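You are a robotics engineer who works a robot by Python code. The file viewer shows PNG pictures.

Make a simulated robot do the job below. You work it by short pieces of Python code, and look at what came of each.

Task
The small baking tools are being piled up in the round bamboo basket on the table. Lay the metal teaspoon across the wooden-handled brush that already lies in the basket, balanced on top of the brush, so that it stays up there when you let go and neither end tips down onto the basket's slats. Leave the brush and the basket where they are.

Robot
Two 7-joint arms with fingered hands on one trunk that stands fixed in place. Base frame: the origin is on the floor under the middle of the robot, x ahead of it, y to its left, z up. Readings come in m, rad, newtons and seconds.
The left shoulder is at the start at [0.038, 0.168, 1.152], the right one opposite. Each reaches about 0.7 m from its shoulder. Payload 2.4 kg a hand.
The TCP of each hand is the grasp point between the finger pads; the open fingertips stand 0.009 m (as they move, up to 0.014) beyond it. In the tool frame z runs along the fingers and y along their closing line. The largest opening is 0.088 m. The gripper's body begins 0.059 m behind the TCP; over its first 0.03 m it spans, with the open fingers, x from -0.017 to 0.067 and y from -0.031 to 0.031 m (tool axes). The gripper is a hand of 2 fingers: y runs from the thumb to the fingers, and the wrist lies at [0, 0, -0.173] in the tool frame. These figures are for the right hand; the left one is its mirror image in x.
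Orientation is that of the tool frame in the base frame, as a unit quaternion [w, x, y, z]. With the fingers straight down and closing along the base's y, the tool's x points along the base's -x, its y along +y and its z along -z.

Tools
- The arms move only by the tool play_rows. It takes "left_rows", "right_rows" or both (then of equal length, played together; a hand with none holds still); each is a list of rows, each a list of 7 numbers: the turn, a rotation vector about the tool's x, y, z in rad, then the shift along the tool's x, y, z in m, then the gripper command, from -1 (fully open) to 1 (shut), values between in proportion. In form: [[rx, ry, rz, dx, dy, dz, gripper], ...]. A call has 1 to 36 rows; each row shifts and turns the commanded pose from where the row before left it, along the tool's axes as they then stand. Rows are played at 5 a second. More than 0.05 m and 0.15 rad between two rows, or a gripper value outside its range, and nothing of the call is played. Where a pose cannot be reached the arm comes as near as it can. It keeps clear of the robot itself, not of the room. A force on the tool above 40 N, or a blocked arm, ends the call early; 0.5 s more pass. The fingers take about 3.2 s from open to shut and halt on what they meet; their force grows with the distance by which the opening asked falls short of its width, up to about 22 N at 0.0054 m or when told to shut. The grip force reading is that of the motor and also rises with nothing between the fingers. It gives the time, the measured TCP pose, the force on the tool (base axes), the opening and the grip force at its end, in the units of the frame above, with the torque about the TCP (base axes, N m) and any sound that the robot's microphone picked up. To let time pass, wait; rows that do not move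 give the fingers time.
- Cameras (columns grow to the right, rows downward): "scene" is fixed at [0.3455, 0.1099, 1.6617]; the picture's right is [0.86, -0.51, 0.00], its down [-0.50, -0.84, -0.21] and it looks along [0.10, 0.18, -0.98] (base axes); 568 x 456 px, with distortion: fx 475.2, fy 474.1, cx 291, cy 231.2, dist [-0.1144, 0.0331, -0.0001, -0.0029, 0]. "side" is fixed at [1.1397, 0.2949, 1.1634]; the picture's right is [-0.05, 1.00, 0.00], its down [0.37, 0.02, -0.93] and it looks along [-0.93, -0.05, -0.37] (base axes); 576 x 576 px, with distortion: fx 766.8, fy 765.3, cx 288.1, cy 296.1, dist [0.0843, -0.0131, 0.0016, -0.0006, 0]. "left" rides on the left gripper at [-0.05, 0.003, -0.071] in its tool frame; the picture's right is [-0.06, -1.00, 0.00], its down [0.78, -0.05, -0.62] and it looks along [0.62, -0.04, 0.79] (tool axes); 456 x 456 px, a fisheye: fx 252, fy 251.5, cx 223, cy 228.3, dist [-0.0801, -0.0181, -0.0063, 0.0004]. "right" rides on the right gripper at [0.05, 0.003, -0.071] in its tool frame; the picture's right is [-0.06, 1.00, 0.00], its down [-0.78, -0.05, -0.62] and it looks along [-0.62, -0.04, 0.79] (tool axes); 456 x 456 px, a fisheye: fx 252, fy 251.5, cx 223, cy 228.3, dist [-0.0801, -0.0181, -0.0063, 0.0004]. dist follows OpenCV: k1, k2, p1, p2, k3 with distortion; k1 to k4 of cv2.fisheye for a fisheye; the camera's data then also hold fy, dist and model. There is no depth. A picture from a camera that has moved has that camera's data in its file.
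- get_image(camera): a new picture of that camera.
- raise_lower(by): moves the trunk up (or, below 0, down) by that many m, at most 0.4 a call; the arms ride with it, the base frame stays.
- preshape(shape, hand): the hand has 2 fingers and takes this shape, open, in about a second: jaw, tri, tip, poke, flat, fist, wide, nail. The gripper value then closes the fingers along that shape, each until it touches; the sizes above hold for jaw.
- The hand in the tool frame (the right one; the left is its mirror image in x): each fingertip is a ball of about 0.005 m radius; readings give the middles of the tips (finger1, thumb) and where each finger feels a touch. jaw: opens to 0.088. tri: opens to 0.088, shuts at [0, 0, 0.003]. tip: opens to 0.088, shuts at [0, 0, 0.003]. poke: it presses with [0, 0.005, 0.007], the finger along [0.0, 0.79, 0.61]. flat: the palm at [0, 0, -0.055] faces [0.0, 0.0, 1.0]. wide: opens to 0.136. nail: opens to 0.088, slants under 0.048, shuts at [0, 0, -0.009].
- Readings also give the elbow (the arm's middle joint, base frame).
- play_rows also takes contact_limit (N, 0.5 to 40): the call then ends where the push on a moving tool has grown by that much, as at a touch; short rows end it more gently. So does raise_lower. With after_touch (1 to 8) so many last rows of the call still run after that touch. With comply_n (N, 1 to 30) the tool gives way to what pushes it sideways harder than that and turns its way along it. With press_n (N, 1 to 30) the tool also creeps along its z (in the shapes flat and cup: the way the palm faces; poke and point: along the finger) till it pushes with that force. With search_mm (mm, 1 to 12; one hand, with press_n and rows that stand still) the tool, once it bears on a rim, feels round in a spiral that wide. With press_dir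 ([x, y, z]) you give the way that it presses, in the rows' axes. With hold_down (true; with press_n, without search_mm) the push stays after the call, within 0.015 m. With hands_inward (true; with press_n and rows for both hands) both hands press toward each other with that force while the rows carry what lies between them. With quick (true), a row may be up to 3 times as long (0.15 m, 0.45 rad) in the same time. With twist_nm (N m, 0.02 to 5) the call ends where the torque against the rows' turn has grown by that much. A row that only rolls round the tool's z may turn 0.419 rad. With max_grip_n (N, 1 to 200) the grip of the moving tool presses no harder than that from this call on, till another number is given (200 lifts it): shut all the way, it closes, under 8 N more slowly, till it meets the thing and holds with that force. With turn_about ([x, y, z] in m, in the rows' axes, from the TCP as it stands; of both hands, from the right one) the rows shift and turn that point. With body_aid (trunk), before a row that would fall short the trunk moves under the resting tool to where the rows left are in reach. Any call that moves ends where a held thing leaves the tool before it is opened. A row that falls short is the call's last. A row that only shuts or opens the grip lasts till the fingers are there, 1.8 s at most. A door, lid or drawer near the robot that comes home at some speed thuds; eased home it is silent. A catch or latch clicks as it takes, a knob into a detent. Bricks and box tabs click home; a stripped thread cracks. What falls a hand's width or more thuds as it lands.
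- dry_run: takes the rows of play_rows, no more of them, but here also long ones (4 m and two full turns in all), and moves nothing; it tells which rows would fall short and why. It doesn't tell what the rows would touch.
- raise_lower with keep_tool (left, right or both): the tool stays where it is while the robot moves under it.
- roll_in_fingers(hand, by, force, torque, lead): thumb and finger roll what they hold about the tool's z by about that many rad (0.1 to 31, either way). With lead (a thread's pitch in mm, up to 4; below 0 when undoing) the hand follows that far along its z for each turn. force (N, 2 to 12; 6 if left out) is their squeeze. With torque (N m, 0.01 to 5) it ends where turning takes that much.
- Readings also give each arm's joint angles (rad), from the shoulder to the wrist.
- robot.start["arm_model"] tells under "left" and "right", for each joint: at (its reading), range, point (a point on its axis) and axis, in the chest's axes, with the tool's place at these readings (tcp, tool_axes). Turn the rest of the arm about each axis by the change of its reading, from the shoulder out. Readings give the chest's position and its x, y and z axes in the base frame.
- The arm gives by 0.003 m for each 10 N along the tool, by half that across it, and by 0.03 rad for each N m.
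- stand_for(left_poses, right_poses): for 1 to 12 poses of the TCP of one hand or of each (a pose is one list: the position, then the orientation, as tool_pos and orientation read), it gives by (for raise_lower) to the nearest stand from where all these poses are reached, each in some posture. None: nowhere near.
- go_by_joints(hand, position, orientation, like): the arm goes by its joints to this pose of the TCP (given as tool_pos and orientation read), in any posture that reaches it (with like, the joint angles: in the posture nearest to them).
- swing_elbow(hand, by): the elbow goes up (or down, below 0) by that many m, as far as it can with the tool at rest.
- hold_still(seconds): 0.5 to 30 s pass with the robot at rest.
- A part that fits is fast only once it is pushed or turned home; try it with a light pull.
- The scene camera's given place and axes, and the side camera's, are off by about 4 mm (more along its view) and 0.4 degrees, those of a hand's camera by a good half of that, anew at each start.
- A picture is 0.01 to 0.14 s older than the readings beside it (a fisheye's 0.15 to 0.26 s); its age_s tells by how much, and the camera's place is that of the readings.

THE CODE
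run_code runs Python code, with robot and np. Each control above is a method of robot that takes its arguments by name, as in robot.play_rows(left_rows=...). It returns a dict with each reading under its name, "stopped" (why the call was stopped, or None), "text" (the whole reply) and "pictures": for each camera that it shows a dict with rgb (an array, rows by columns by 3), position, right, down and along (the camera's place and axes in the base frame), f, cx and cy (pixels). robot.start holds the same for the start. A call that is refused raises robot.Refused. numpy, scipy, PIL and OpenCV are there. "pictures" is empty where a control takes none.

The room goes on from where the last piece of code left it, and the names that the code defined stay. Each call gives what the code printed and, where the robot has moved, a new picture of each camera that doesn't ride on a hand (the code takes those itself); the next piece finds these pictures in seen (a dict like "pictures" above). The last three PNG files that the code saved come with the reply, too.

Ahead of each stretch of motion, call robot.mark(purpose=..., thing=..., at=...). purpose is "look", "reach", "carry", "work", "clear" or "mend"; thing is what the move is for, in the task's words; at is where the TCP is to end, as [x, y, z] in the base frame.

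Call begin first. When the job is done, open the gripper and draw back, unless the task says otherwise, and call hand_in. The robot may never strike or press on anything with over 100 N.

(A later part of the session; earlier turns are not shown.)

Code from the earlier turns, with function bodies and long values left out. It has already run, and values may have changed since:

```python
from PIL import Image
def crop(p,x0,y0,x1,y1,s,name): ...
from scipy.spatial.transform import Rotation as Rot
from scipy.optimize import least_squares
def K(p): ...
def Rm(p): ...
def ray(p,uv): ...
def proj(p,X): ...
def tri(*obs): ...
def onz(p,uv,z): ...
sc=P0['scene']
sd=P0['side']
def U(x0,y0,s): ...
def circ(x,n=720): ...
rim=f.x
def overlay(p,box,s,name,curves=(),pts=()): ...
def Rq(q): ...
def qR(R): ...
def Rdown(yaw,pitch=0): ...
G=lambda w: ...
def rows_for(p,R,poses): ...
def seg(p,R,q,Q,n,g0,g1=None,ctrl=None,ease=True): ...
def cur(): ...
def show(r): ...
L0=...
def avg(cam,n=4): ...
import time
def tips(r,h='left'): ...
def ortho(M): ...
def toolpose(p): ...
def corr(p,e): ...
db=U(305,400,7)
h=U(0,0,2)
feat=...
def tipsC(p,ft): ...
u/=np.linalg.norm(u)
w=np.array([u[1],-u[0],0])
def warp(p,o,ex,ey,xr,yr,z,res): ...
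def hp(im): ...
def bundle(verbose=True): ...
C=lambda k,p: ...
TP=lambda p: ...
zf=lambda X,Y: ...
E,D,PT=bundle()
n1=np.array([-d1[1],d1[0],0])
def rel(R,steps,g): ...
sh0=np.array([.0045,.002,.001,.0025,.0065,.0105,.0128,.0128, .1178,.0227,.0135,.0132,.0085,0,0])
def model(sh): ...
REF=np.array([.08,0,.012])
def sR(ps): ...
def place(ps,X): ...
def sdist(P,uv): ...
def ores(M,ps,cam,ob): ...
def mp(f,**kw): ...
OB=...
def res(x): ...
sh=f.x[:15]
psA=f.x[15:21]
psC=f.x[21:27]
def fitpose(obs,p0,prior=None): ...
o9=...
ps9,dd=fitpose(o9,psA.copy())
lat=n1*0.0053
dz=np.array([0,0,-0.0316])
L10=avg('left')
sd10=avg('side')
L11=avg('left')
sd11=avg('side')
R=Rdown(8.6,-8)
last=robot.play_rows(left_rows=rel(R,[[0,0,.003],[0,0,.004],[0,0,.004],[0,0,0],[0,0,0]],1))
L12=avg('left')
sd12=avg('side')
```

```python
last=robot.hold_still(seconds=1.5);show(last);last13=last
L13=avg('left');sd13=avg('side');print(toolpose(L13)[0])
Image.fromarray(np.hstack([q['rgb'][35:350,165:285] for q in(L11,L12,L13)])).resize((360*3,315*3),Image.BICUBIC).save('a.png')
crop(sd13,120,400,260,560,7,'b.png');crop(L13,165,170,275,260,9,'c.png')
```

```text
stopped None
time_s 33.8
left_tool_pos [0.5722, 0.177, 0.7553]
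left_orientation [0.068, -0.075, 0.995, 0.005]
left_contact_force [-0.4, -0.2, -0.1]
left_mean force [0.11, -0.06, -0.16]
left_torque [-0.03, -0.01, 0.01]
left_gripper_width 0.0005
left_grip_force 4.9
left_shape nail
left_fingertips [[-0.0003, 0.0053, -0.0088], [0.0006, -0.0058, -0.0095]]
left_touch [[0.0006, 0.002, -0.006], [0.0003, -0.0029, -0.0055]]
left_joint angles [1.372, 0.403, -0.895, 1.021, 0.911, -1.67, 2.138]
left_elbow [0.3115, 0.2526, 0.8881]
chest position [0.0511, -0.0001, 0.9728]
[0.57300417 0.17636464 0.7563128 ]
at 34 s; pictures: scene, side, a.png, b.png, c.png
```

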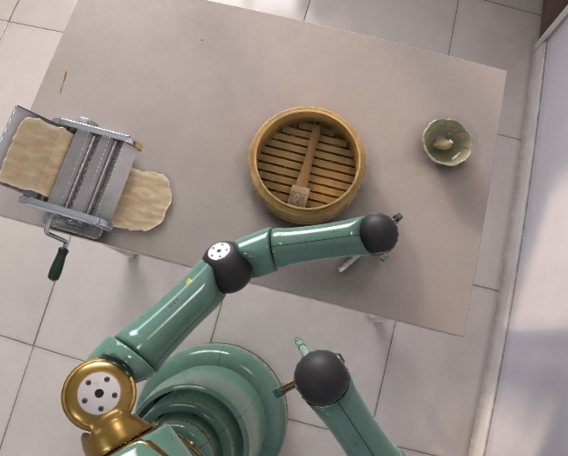

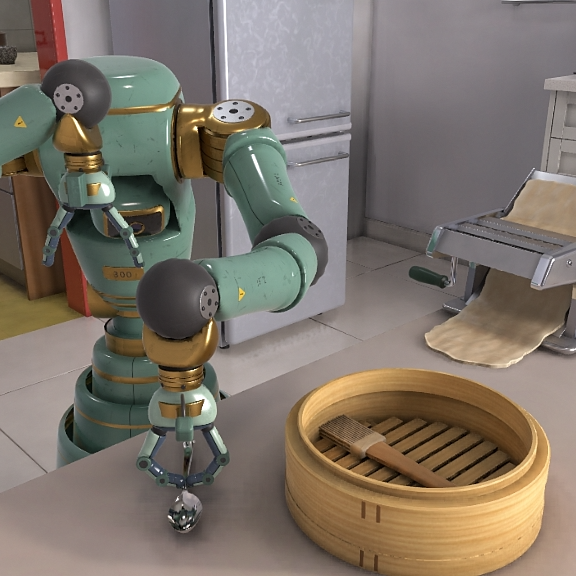

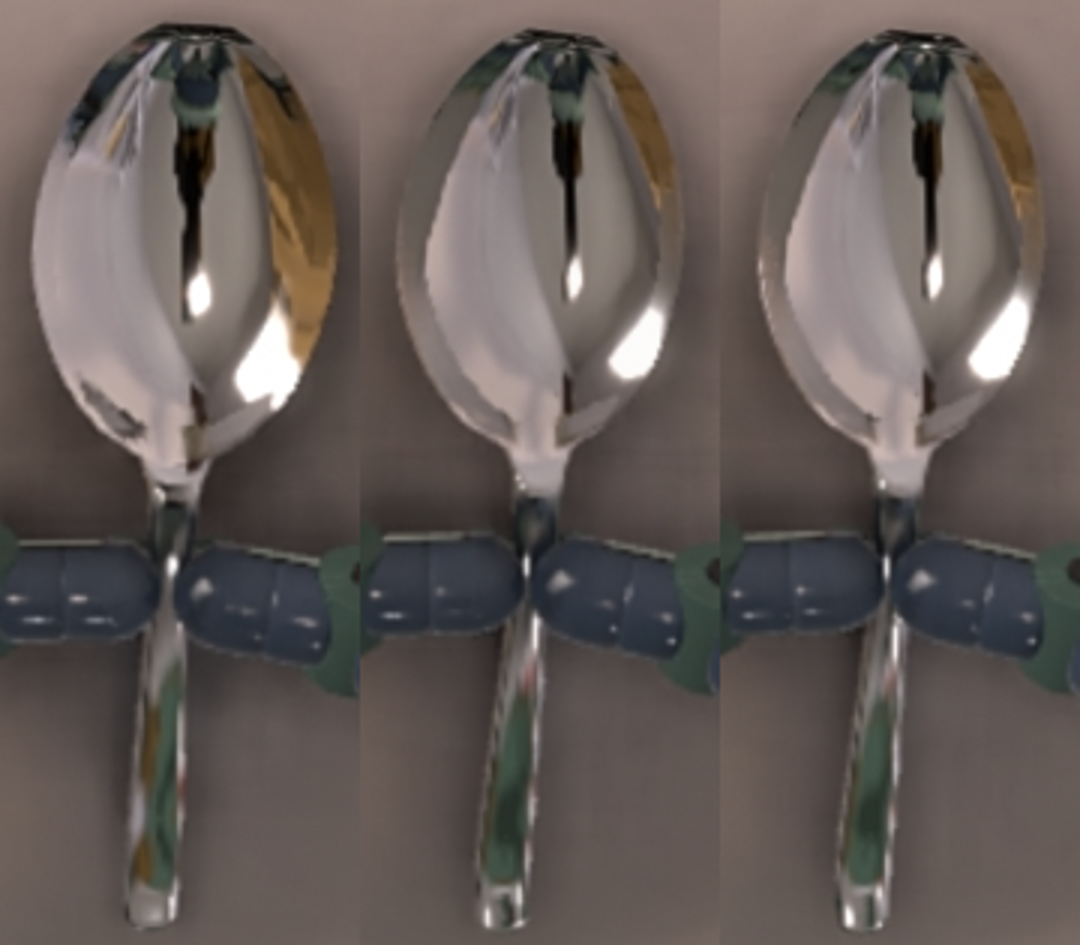

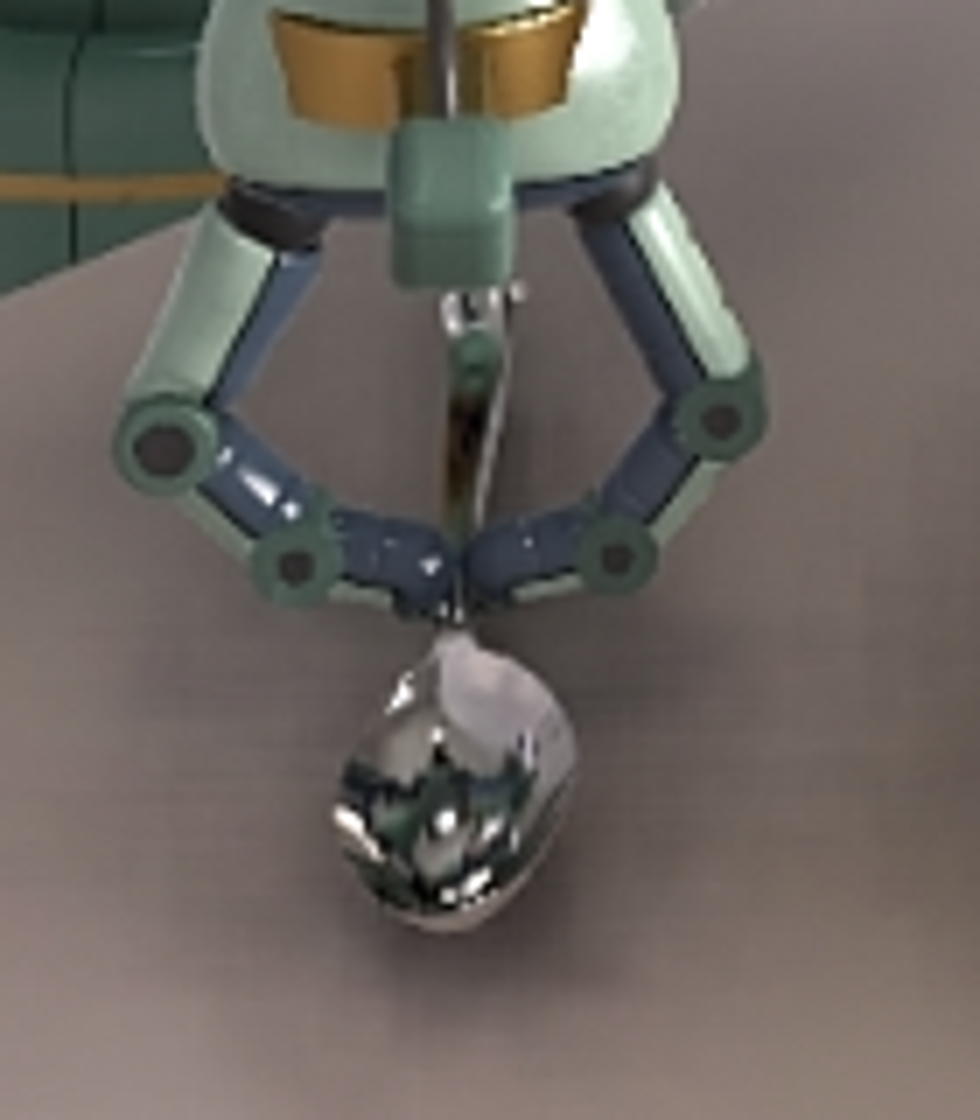

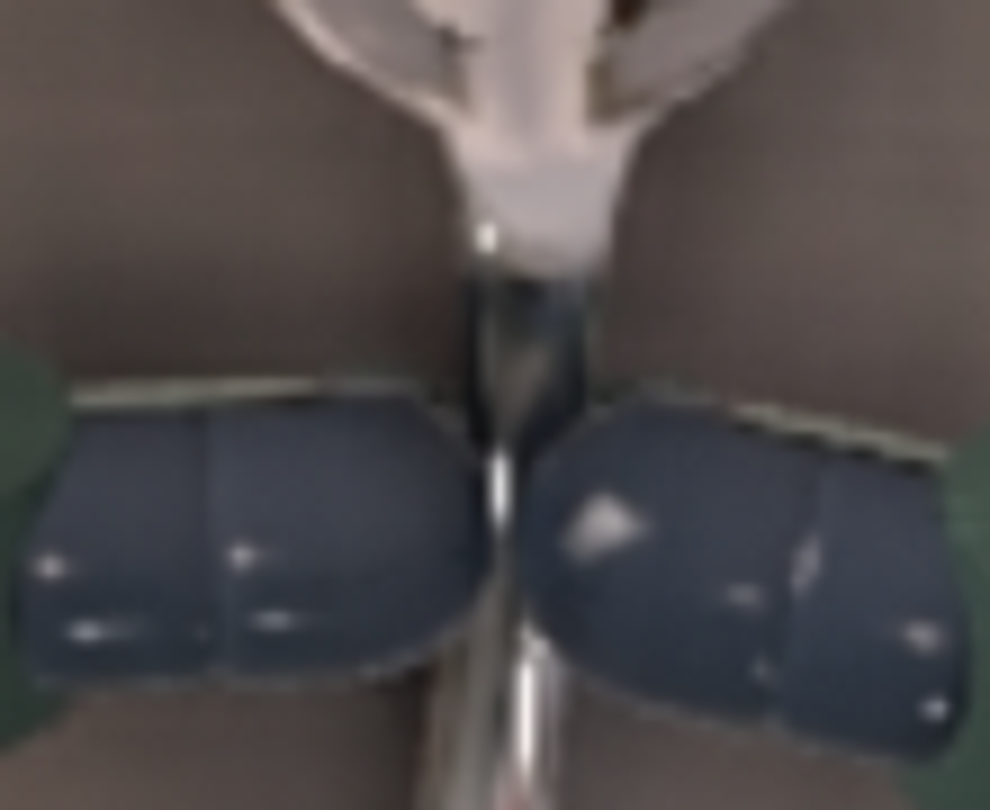

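```python
def side_by(ps,box,s,name):
    x0,y0,x1,y1=box
    Image.fromarray(np.hstack([np.array(Image.fromarray(q['rgb']).crop(box).resize(((x1-x0)*s,(y1-y0)*s),Image.BICUBIC)) for q in ps])).save(name)
side_by([L11,L13],(170,35,285,215),5,'a.png')
side_by([L11,L13],(190,240,240,350),9,'b.png')
side_by([sd11,sd13],(160,435,210,545),9,'c.png')
```

```text
at 34 s; pictures: a.png, b.png, c.png
```

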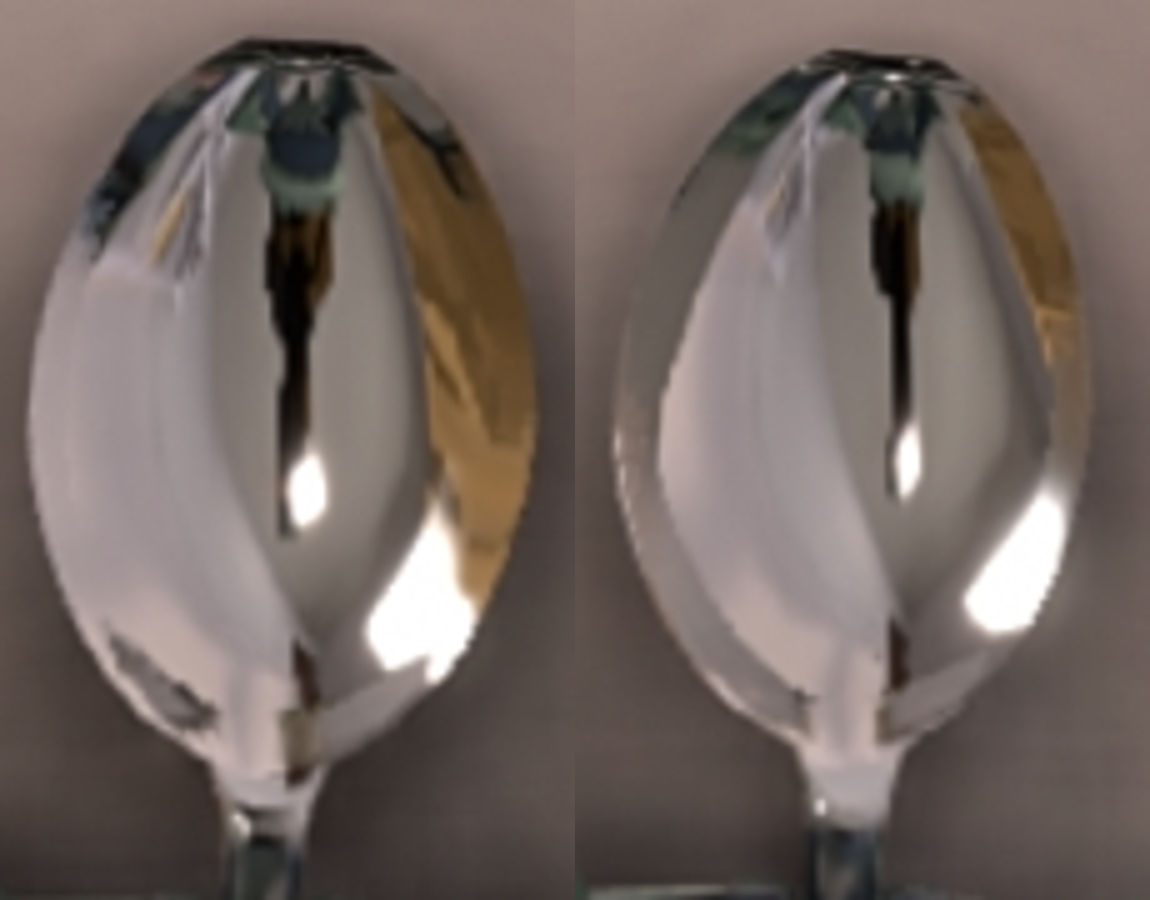

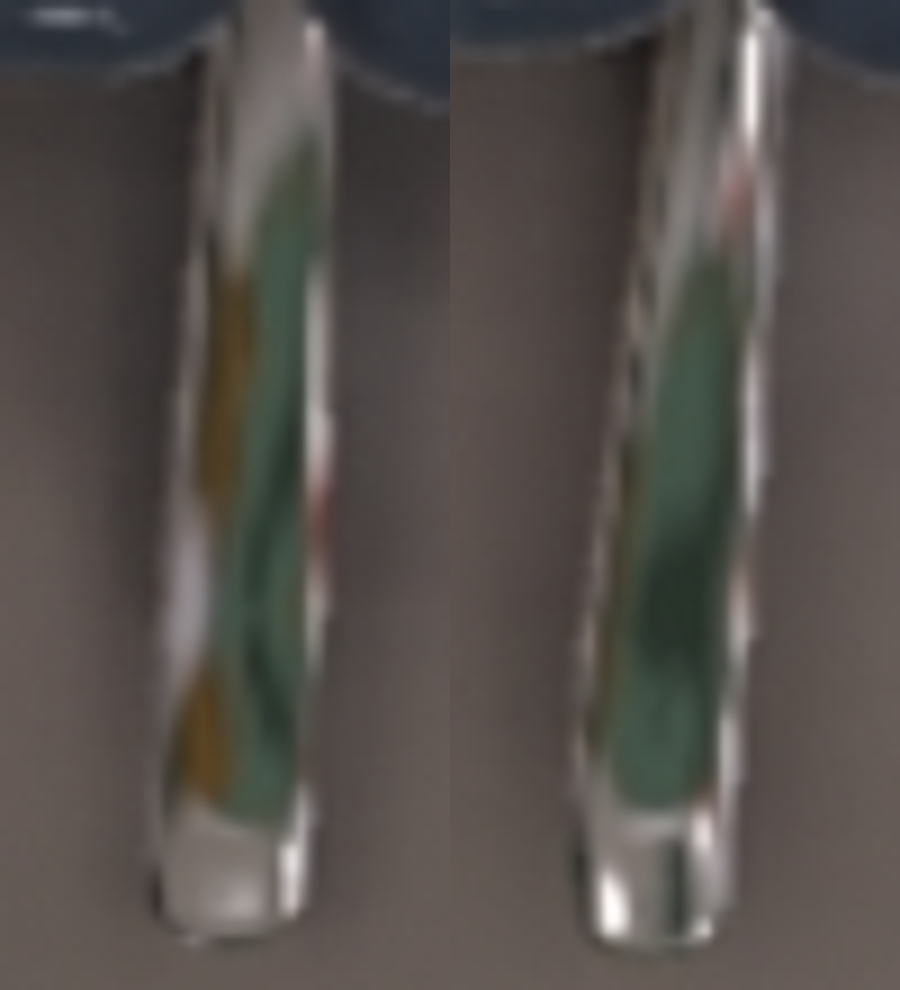

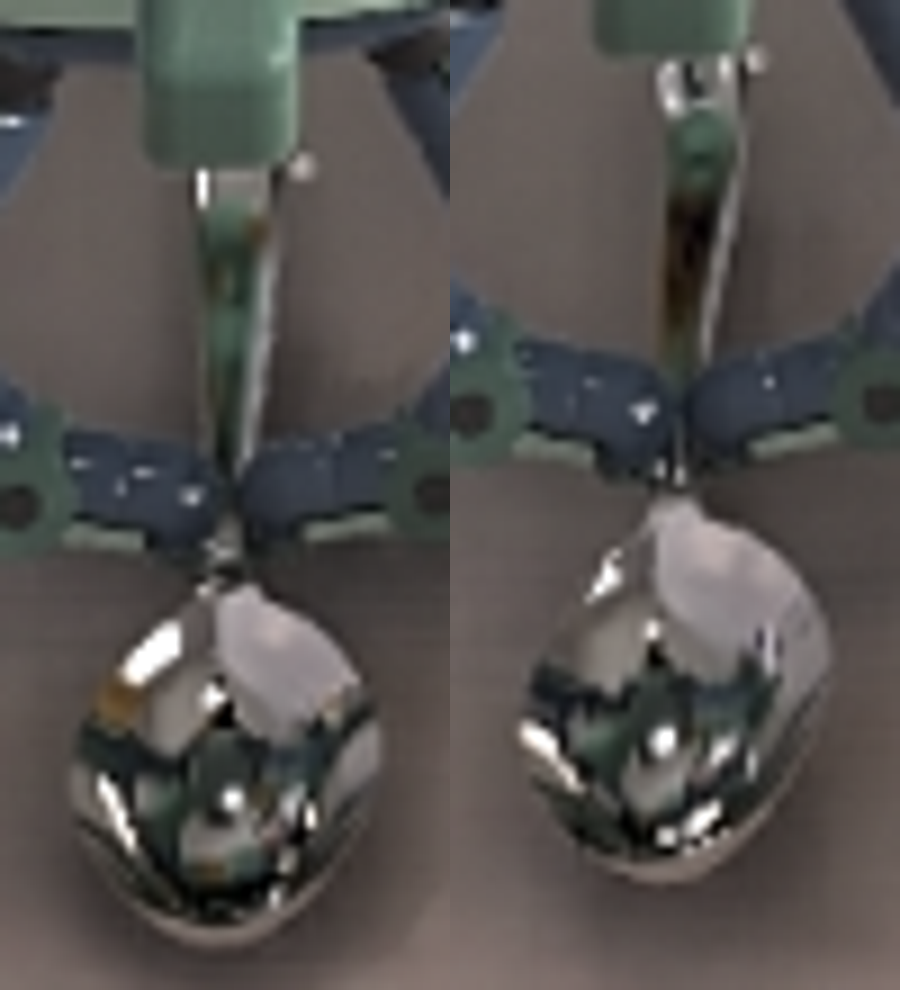

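```python
A5=U(170,35,5);B5=U(170-115,35,5);A9=U(190,240,9);B9=U(140,240,9);AS=U(160,435,9);BS=U(110,435,9)
o11=[('L',L11,{**mp(A5,rim=[(250,40),(360,47),(190,78),(130,140),(80,220),(42,320),(28,420),(42,530),(80,635),(135,715),(190,752),(420,88),(470,160),(510,250),(535,350),(535,450),(512,555),(470,655),(410,715),(355,752)],neck=[(270,772)],cl=[(264,870)]),**mp(A9,cl=[(268,100),(259,260),(252,420),(246,580),(232,740),(233,870)],end=[(232,940)])}),
('sd',sd11,mp(AS,rim=[(270,600),(330,645),(372,710),(380,780),(350,850),(295,905),(225,928),(150,905),(95,850),(70,780),(95,695),(155,625)],cl=[(238,200),(238,300),(232,400)]))]
o13=[('L',L13,{**mp(B5,rim=[(830,50),(935,60),(770,85),(712,145),(662,230),(625,330),(613,430),(630,540),(668,635),(720,700),(775,735),(990,105),(1040,180),(1072,270),(1091,370),(1088,460),(1066,560),(1025,645),(975,700),(925,738)],neck=[(850,755)],cl=[(845,860)]),**mp(B9,cl=[(716,100),(704,260),(690,420),(674,580),(660,740),(657,870)],end=[(655,946)])}),
('sd',sd13,mp(BS,rim=[(725,520),(785,560),(826,630),(822,710),(785,780),(730,838),(660,866),(595,848),(545,795),(520,725),(540,640),(595,560)],cl=[(700,90),(704,200),(692,320)]))]
OB2=OB[:3]+[OB[4]]+OB[5:]+[(2,*q) for q in o11]+[(3,*q) for q in o13]+[(4,*q) for q in o9]
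NS=5;N=15+6*NS
def res(x):
    sh=x[:15];M=model(sh);o=list((sh-sh0)/np.r_[[.003]*13,.02,.003])+[(sh[2]-.001)/1e-4,x[15+4]/.005,x[15+12+4]/.002,x[15+24+4]/.002]
    for i,(st,k,p,ob) in enumerate(OB2):
        dd=x[N+3*i:N+3+3*i] if k!='sd' else x[N+3:N+6]
        o+=list(x[N+3*i:N+3+3*i]/.001)+ores(M,x[15+6*st:21+6*st],corr(C(k,p),np.r_[dd,0,0,0]),ob)
    return o
f=least_squares(res,np.r_[sh,psA,psC,ps9,ps9+[0,0,.008,0,0,.1],ps9,np.zeros(3*len(OB2))],x_scale=np.r_[[.001]*15,([.001]*3+[.03]*3)*NS,[.001]*3*len(OB2)],loss='soft_l1',max_nfev=20)
sh=f.x[:15];M=model(sh);print((sh*1000).round(1),np.sqrt(np.mean(f.fun**2)))
PS=f.x[15:N].reshape(-1,6);DD=f.x[N:].reshape(-1,3)
for ps in PS: print(ps[:3].round(4),np.degrees(ps[3:]).round(1))
print((DD*1000).round(1).tolist())
p,R=toolpose(corr(L13,np.r_[DD[8],0,0,0]));g_t=R.inv().apply(PS[3][:3]-p);g_R=R.inv()*sR(PS[3]);print('REF in tool',g_t)
crop(L0,50,0,240,150,6,'a.png')
```

```text
[  2.    2.    1.    2.7   6.6  10.3  13.2  13.2 116.9  22.7  14.2  11.3
   9.5 -11.3  -2.4] 0.772044729748445
[0.5696 0.171  0.7511] [10.1 -0.5 12.9]
[0.5717 0.1681 0.7539] [11.2 -0.4 21.6]
[0.5718 0.1751 0.7542] [ 9.4  0.  -2.2]
[0.5705 0.1749 0.7625] [ 8.9 -2.1  6.3]
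[0.5707 0.175  0.7533] [8.9 0.  0.7]
[[-0.4, 1.0, 0.1], [-0.3, -1.6, 0.0], [1.3, 0.1, -0.6], [-0.2, -0.6, 0.0], [-0.5, -0.0, 0.0], [-0.0, -0.0, 0.0], [-0.0, -0.7, 0.4], [0.0, 0.0, 0.0], [0.1, -0.1, 0.1], [-0.0, 0.0, -0.0], [0.4, -1.0, 0.5], [0.0, 0.0, 0.0]]
REF in tool [ 0.00190317 -0.00099941 -0.00668953]
at 34 s; pictures: a.png
```

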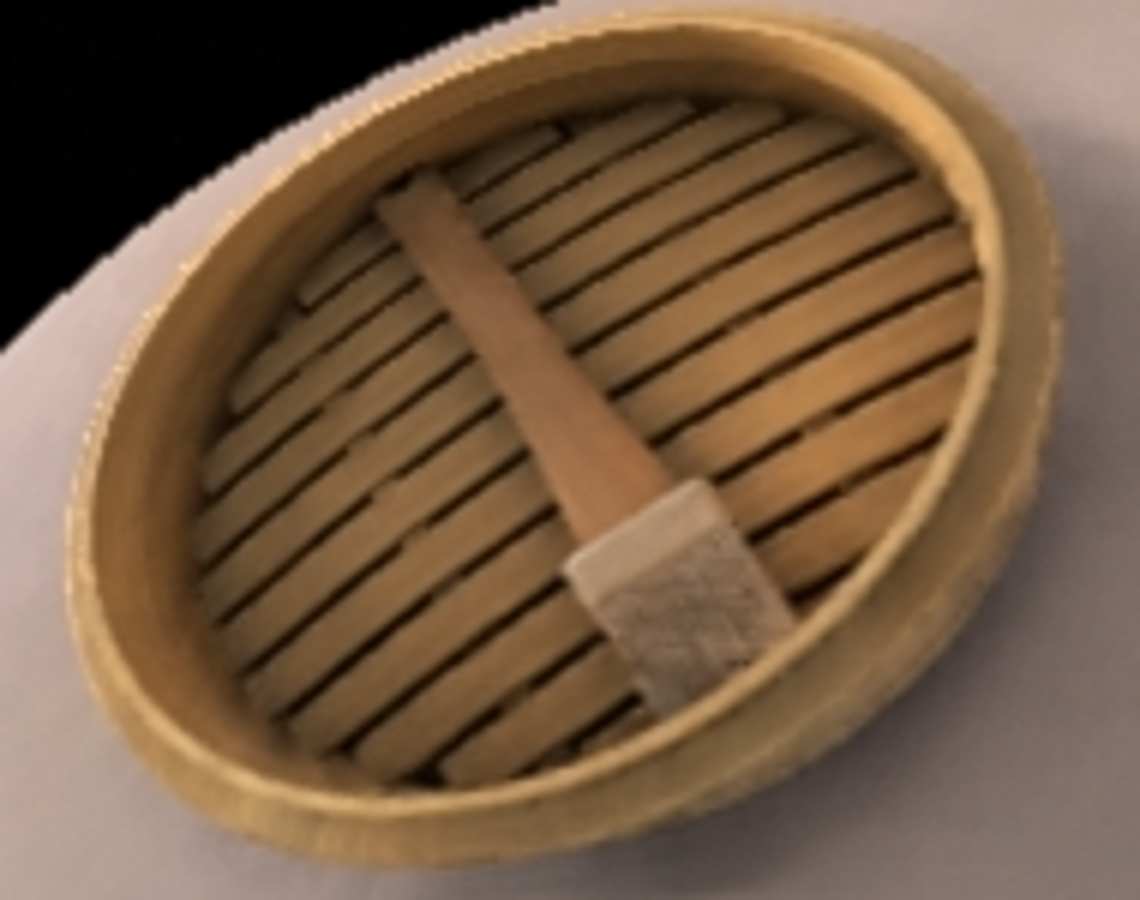

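```python
a=U(230,90,5);b=U(270,350,4);c=U(50,0,6)
RP=[(C('sc',sc),[a(*q) for q in [(390,108),(138,350),(390,588),(642,355),(205,512),(575,512)]]),
(C('sd',sd),[b(*q) for q in [(124,280),(1053,340),(650,552),(400,517),(950,483),(200,415),(500,78),(850,135)]]),
(C('L',L0),[c(*q) for q in [(92,520),(130,680),(250,772),(400,793),(600,750),(800,622),(930,470),(982,300),(900,115),(700,25),(450,82),(250,222)]])]
f2=least_squares(lambda x:[np.linalg.norm(onz(p,uv,x[2])[:2]-x[:2])-x[3] for p,L in RP for uv in L],rim);rim=f2.x;print(rim,f2.fun.round(4))
fc=np.mean([PT[k] for k in('fL','fR','fL2','fR2')],0);print(fc,(rim[:3]-fc)@u,(rim[:3]-fc)@w)
ysp=-45.7-14
Rp=Rot.from_euler('ZYX',[ysp,0,1.5],degrees=True)*g_R.inv()
tg=fc.copy();tg[2]=0.835;tg=tg-Rp.apply(g_t)*[1,1,0];print(tg,Rp.apply([0,0,1]))
p=np.array([0.5726,0.1766,0.7558]);R=Rdown(8.6,-8)
path=seg(p,R,tg,Rp,20,1,ctrl=[p+[0,0,.11],[0.545,0.24,0.85]])
path=[(q,R*Rot.from_rotvec((R.inv()*Rp).as_rotvec()*(lambda t:t*t*(3-2*t))(np.clip((i+1-2)/18,0,1))),g) for i,(q,_,g) in enumerate(path)]
for q,Q,_ in path:
    X=q+Q.apply(g_t+g_R.apply(np.vstack([M['cl'],M['rim']])-REF));print(q.round(3),'min r',np.linalg.norm(X[:,:2]-rim[:2],axis=1).min().round(3),'low',X[:,2].min().round(3))
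rows=rows_for(p,R,path)
print(robot.dry_run(left_rows=rows+rel(Rp,[[0,0,-.07]],1))['text'])
```

```text
[0.54191314 0.3744853  0.81198211 0.09797242] [-0.0021 -0.0035  0.0007 -0.0004 -0.0006  0.0004  0.0006  0.0028  0.0009
  0.0017 -0.      0.0013 -0.0001  0.0052  0.0005  0.0014  0.     -0.0013
 -0.001  -0.0009  0.0005  0.0003 -0.0029  0.0015 -0.001  -0.004 ]
[0.50619146 0.33844089 0.76709846] 0.0507400841442702 -0.0008263352173881542
[0.50811845 0.33605117 0.835     ] [ 0.01590695 -0.19037635 -0.9815823 ]
[0.573 0.177 0.765] min r 0.189 low 0.762
[0.572 0.177 0.775] min r 0.188 low 0.773
[0.572 0.179 0.787] min r 0.187 low 0.784
[0.571 0.181 0.798] min r 0.185 low 0.795
[0.569 0.184 0.808] min r 0.183 low 0.806
[0.567 0.189 0.818] min r 0.18 low 0.816
[0.565 0.195 0.826] min r 0.175 low 0.824
[0.562 0.202 0.833] min r 0.168 low 0.831
[0.558 0.21  0.839] min r 0.155 low 0.836
[0.554 0.22  0.842] min r 0.141 low 0.84
[0.55  0.231 0.845] min r 0.126 low 0.842
[0.545 0.243 0.846] min r 0.111 low 0.843
[0.54  0.256 0.845] min r 0.097 low 0.842
[0.534 0.269 0.845] min r 0.084 low 0.841
[0.529 0.282 0.843] min r 0.073 low 0.839
[0.524 0.295 0.841] min r 0.064 low 0.837
[0.519 0.307 0.84 ] min r 0.058 low 0.835
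[0.515 0.318 0.838] min r 0.053 low 0.833
[0.511 0.328 0.836] min r 0.051 low 0.832
[0.508 0.336 0.835] min r 0.049 low 0.83
every row is in reach
left fingertips at the last pose, as now bent (base frame): [[0.512, 0.341, 0.772], [0.502, 0.335, 0.773]]
at 34 s; pictures: scene, side
```

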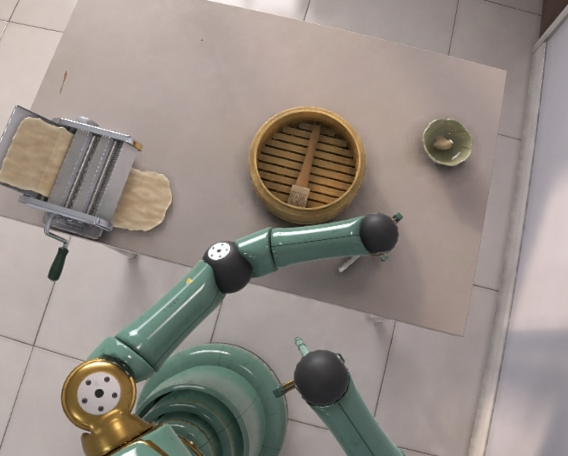

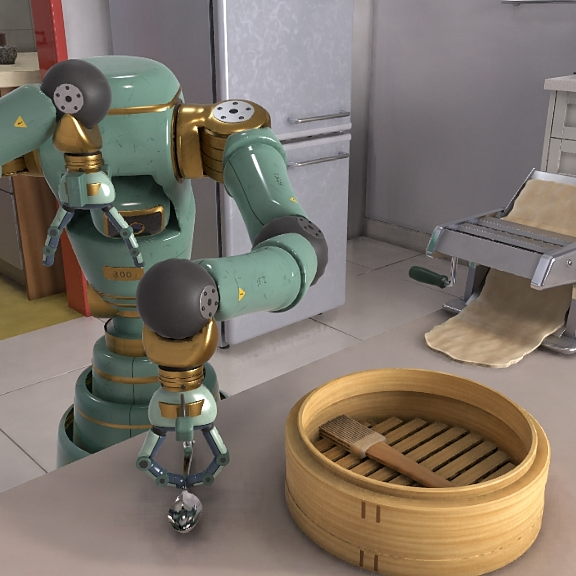

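```python
robot.mark(purpose='carry',thing='metal teaspoon',at=[0.508,0.336,0.767])
last=robot.play_rows(left_rows=rows+[[0,0,0,0,0,0,1]]);show(last);last14=last
L14=avg('left');sd14=avg('side');sc14=avg('scene');crop(L14,0,0,456,456,2,'a.png');print(toolpose(L14)[0],np.degrees((Rp.inv()*toolpose(L14)[1]).as_rotvec()))
crop(sd14,270,300,490,480,5,'b.png')
```

```text
stopped None
time_s 38.3
left_tool_pos [0.5088, 0.3381, 0.8329]
left_orientation [0.054, 0.492, 0.865, -0.083]
left_contact_force [-0.2, -0.2, 0.5]
left_torque [0.04, -0.01, 0.01]
left_gripper_width 0.001
left_grip_force 5.3
left_shape nail
left_fingertips [[-0.0003, 0.0053, -0.0088], [0.0006, -0.0058, -0.0095]]
left_touch [[0.0003, 0.0009, -0.0062], [0.0004, -0.0031, -0.0053]]
left_joint angles [1.468, 0.817, -0.794, 1.004, 1.285, -1.89, 0.623]
left_elbow [0.2601, 0.351, 0.932]
left joints allow a turn about the tool's z of [3.491, -2.443]
chest position [0.0503, 0.0017, 0.9752]
[0.50888613 0.33765394 0.83258389] [ 0.40340028 -0.13268038 -0.29481161]
at 38 s; pictures: scene, side, a.png, b.png
```

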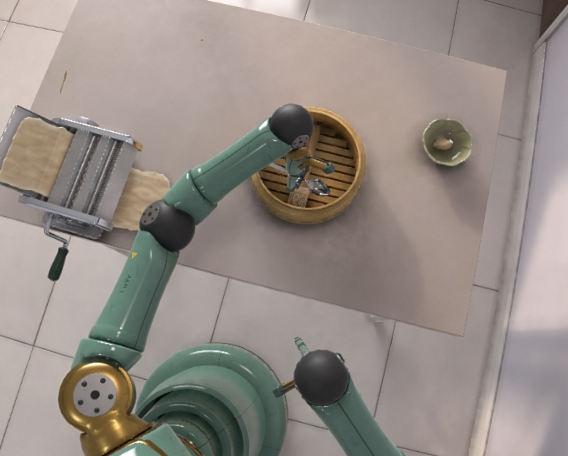

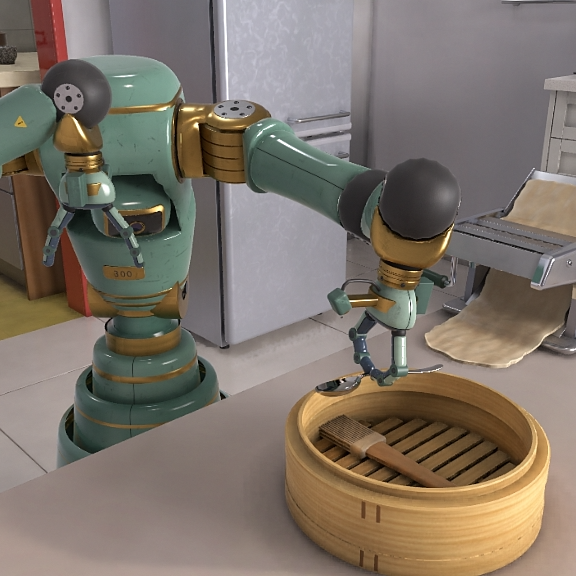

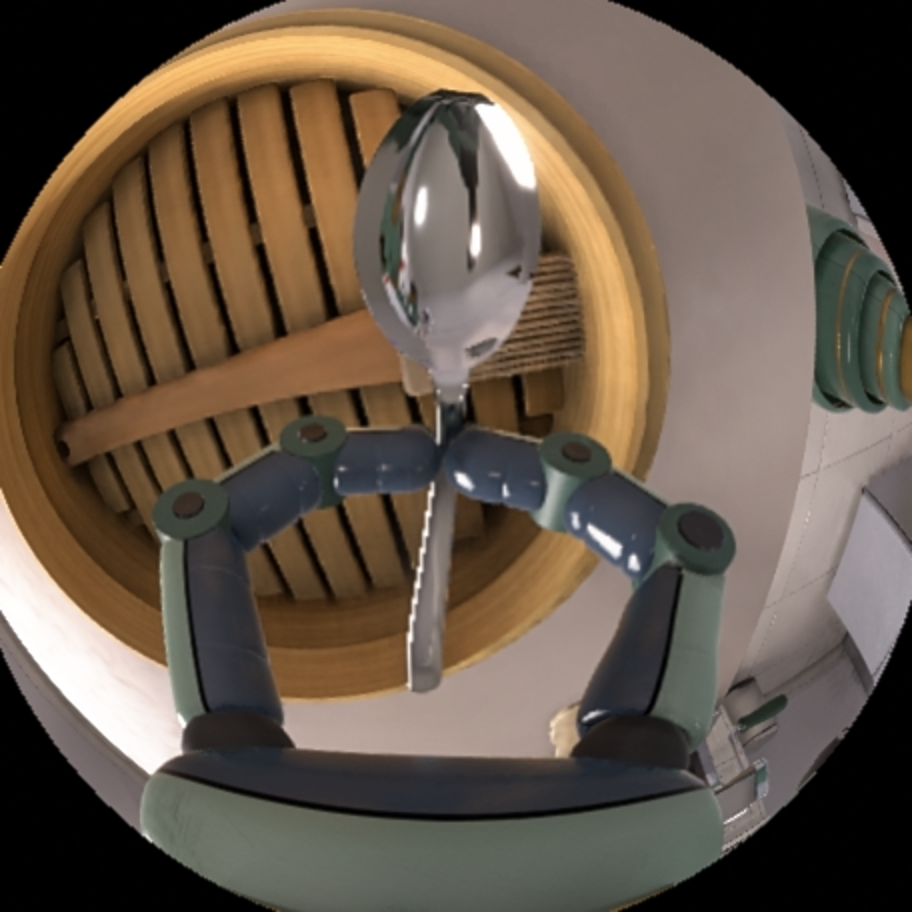

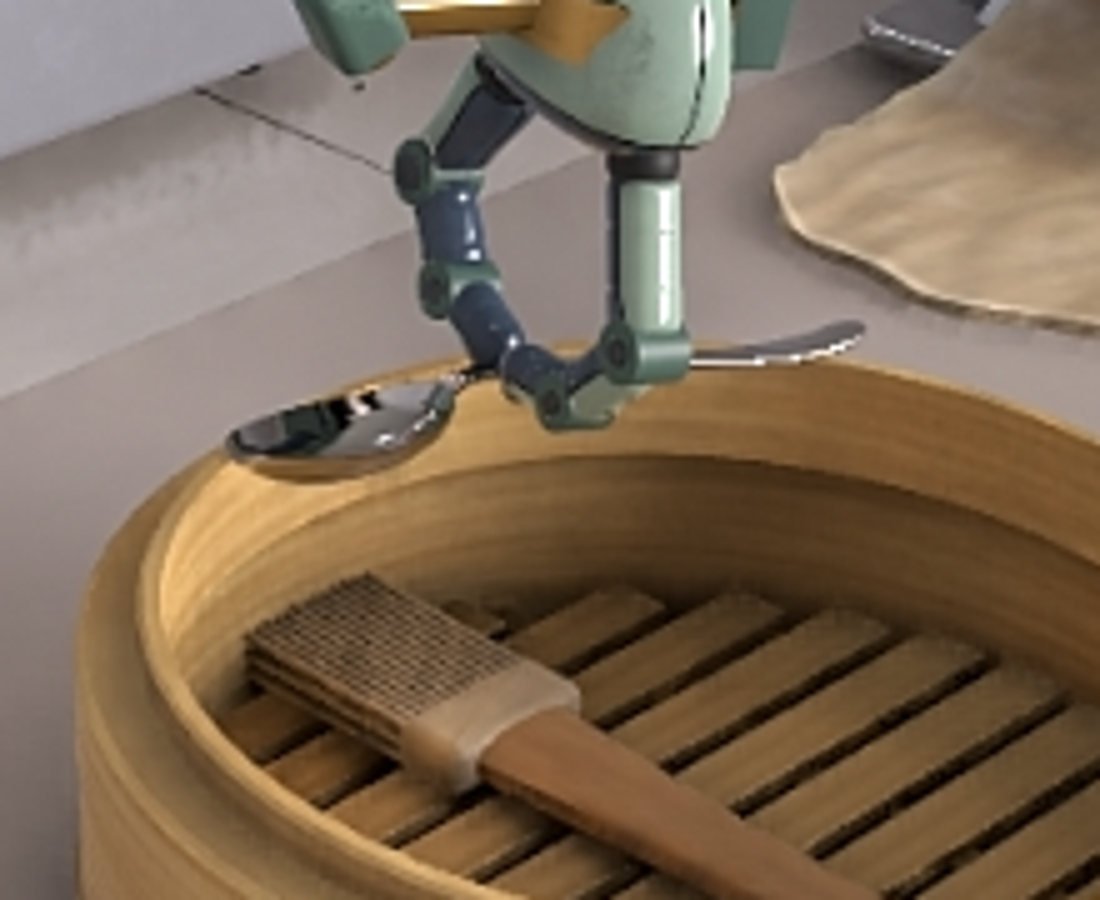

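```python
side_by([L13,L14],(170,35,285,215),5,'a.png')
crop(sd14,308,355,448,405,10,'b.png')
crop(L14,160,110,310,355,5,'c.png')
```

```text
at 38 s; pictures: a.png, b.png, c.png
```

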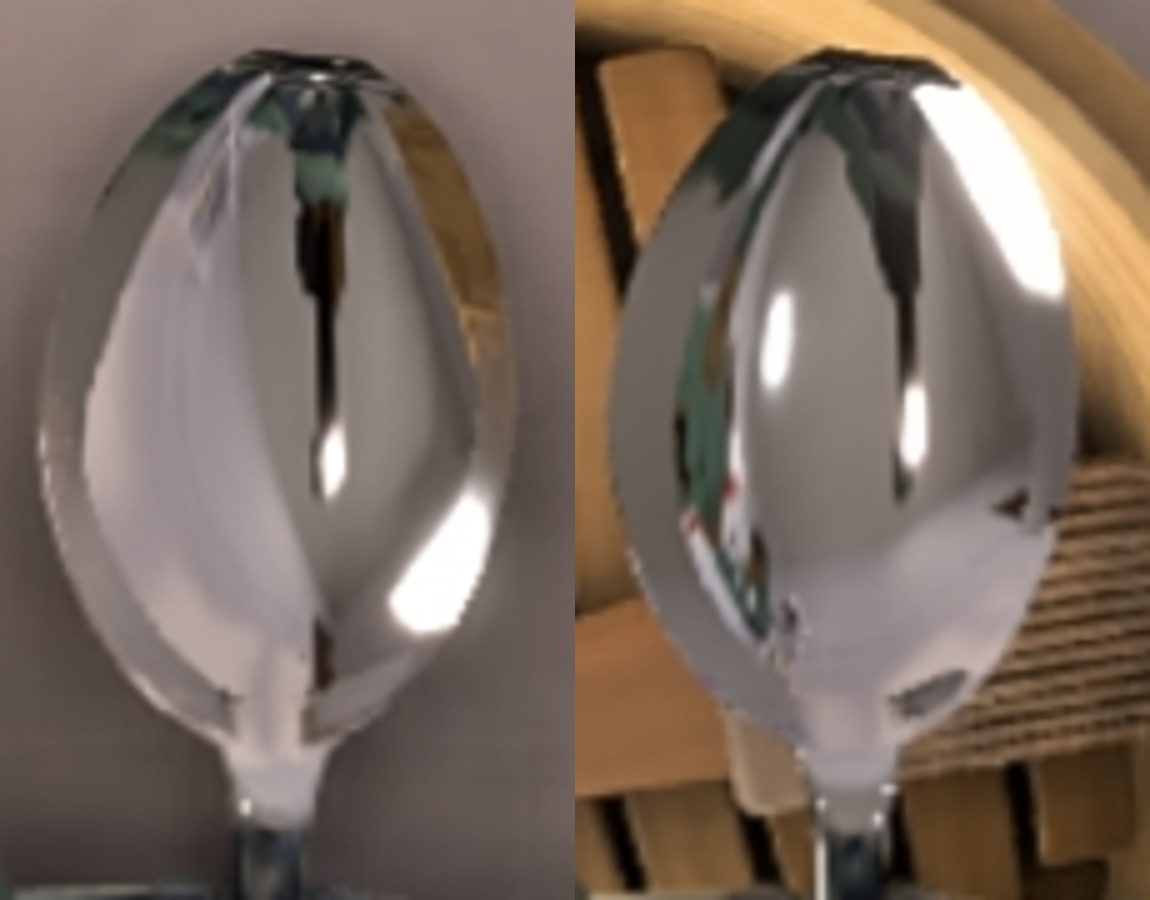

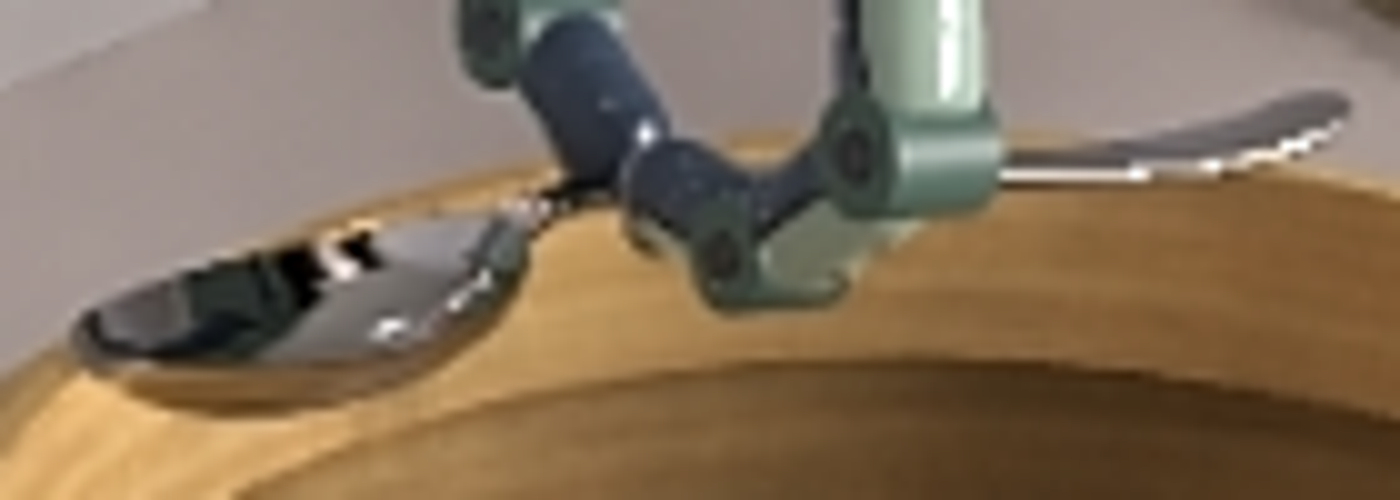

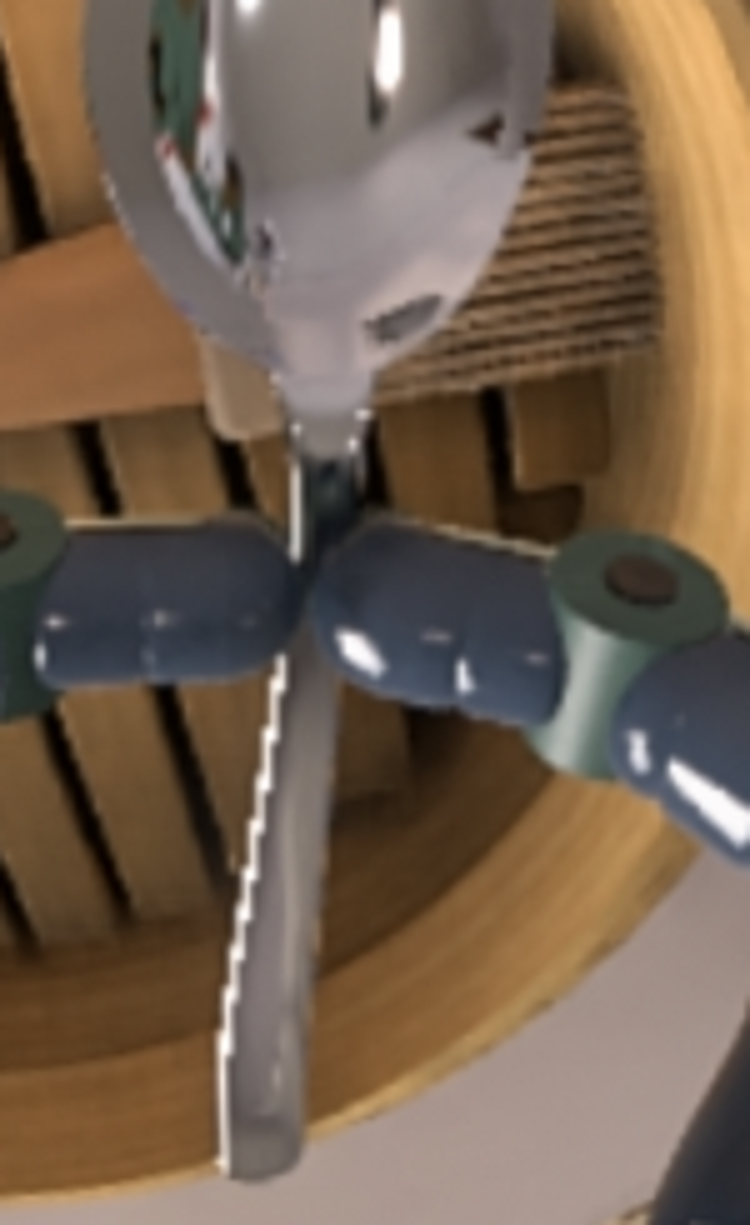

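```python
c5=U(160,110,5);s10=U(308,355,10)
feat['fL'].append(('L',L14,c5(216,434)))
feat['hole'].append(('L',L14,h(62,450)))
feat['bL']=[('L',L14,c5(660,345)),('sd',sd,db(270,103))]
feat['bR']=[('L',L14,c5(625,88)),('sd',sd,db(100,192))]
E,D,PT=bundle()
o14=[('L',L14,{**mp(B5,rim=[(828,48),(930,60),(765,88),(705,150),(655,230),(620,330),(608,430),(626,540),(663,635),(718,700),(775,738),(985,105),(1033,180),(1062,270),(1078,370),(1074,460),(1048,560),(1012,645),(972,695),(925,735)],neck=[(850,752)],cl=[(850,860)]),**mp(c5,cl=[(303,700),(290,800),(277,900),(264,1000),(260,1100)],end=[(260,1180)])}),
('sd',sd14,mp(s10,rim=[(70,338),(110,302),(200,265),(300,238),(400,222),(470,213),(110,368),(200,372),(300,372),(400,350),(470,310),(515,265)],cl=[(1040,165),(1120,160),(1200,146),(1280,124)],end=[(1350,103)]))]
ps14,dd14=fitpose(o14,np.array([.507,.34,.84,np.radians(-60),0,.05]))
cl=corr(C('L',L14),np.r_[dd14,0,0,0]);p,R=toolpose(corr(L14,D[id(L14)]+np.r_[dd14,0,0,0]));print('tool',p,R.inv().apply(ps14[:3]-p))
fc=np.mean([PT[k] for k in('fL','fR','fL2','fR2')],0);print('fc',fc)
RP=[(C('sc',sc),RP[0][1]),(C('sd',sd),RP[1][1]),(C('L',L0),RP[2][1])]
rim=least_squares(lambda x:[np.linalg.norm(onz(p,uv,x[2])[:2]-x[:2])-x[3] for p,L in RP for uv in L],rim).x;print(rim)
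overlay(C('L',L14),(0,0,456,456),2,'a.png',[circ(rim)])
ss=np.linspace(.094,.14,30);keel=np.c_[ss,0*ss,.0098*((ss-.118)/.024)**2]
overlay(C('sd',sd14),(308,355,448,405),10,'b.png',[place(ps14,M['rim']),place(ps14,M['cl']),place(ps14,keel)])
im=warp(C('L',L14),fc,w,u,(-.11,.11),(-.08,.06),rim[2],.0002);Image.fromarray(im).save('c.png')
```

```text
[[ 2.2 -2.3 -1.7  3.5  3.4  3.9]
 [ 1.  -0.5  1.1  1.4 -0.3  0.5]
 [ 1.3  1.6  1.7  0.2 -0.7 -0.8]
 [ 0.4  0.6 -1.4 -0.6  0.6 -0.8]] rms 0.6319065497834705 2.746202833264623
end0 [0.3984 0.1601 0.7415]
neck0 [0.4904 0.1773 0.7504]
tip0 [0.5351 0.1866 0.7459]
end1 [0.491  0.1594 0.7414]
neck1 [0.5851 0.1735 0.7509]
corner [ 0.633  -0.0695  0.7407]
fL [0.4997 0.3555 0.7671]
fR [0.5235 0.331  0.7676]
fL2 [0.4909 0.346  0.7681]
fR2 [0.5145 0.3222 0.7678]
hole [0.6074 0.436  0.7761]
tip1 [0.6299 0.1823 0.746 ]
bL [0.4597 0.316  0.7676]
bR [0.4831 0.2921 0.7663]
pose [0.5059 0.3391 0.839 ] [-59.3   0.2   8.6] rms 0.82 [-0.6 -0.3  0.6  0.   0.   0. ]
tool [0.50796223 0.33704595 0.83226059] [ 0.00162289 -0.00138781 -0.0070096 ]
fc [0.50714588 0.33868921 0.76764792]
[0.54273579 0.37459383 0.8124275  0.0979356 ]
at 38 s; pictures: a.png, b.png, c.png
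```

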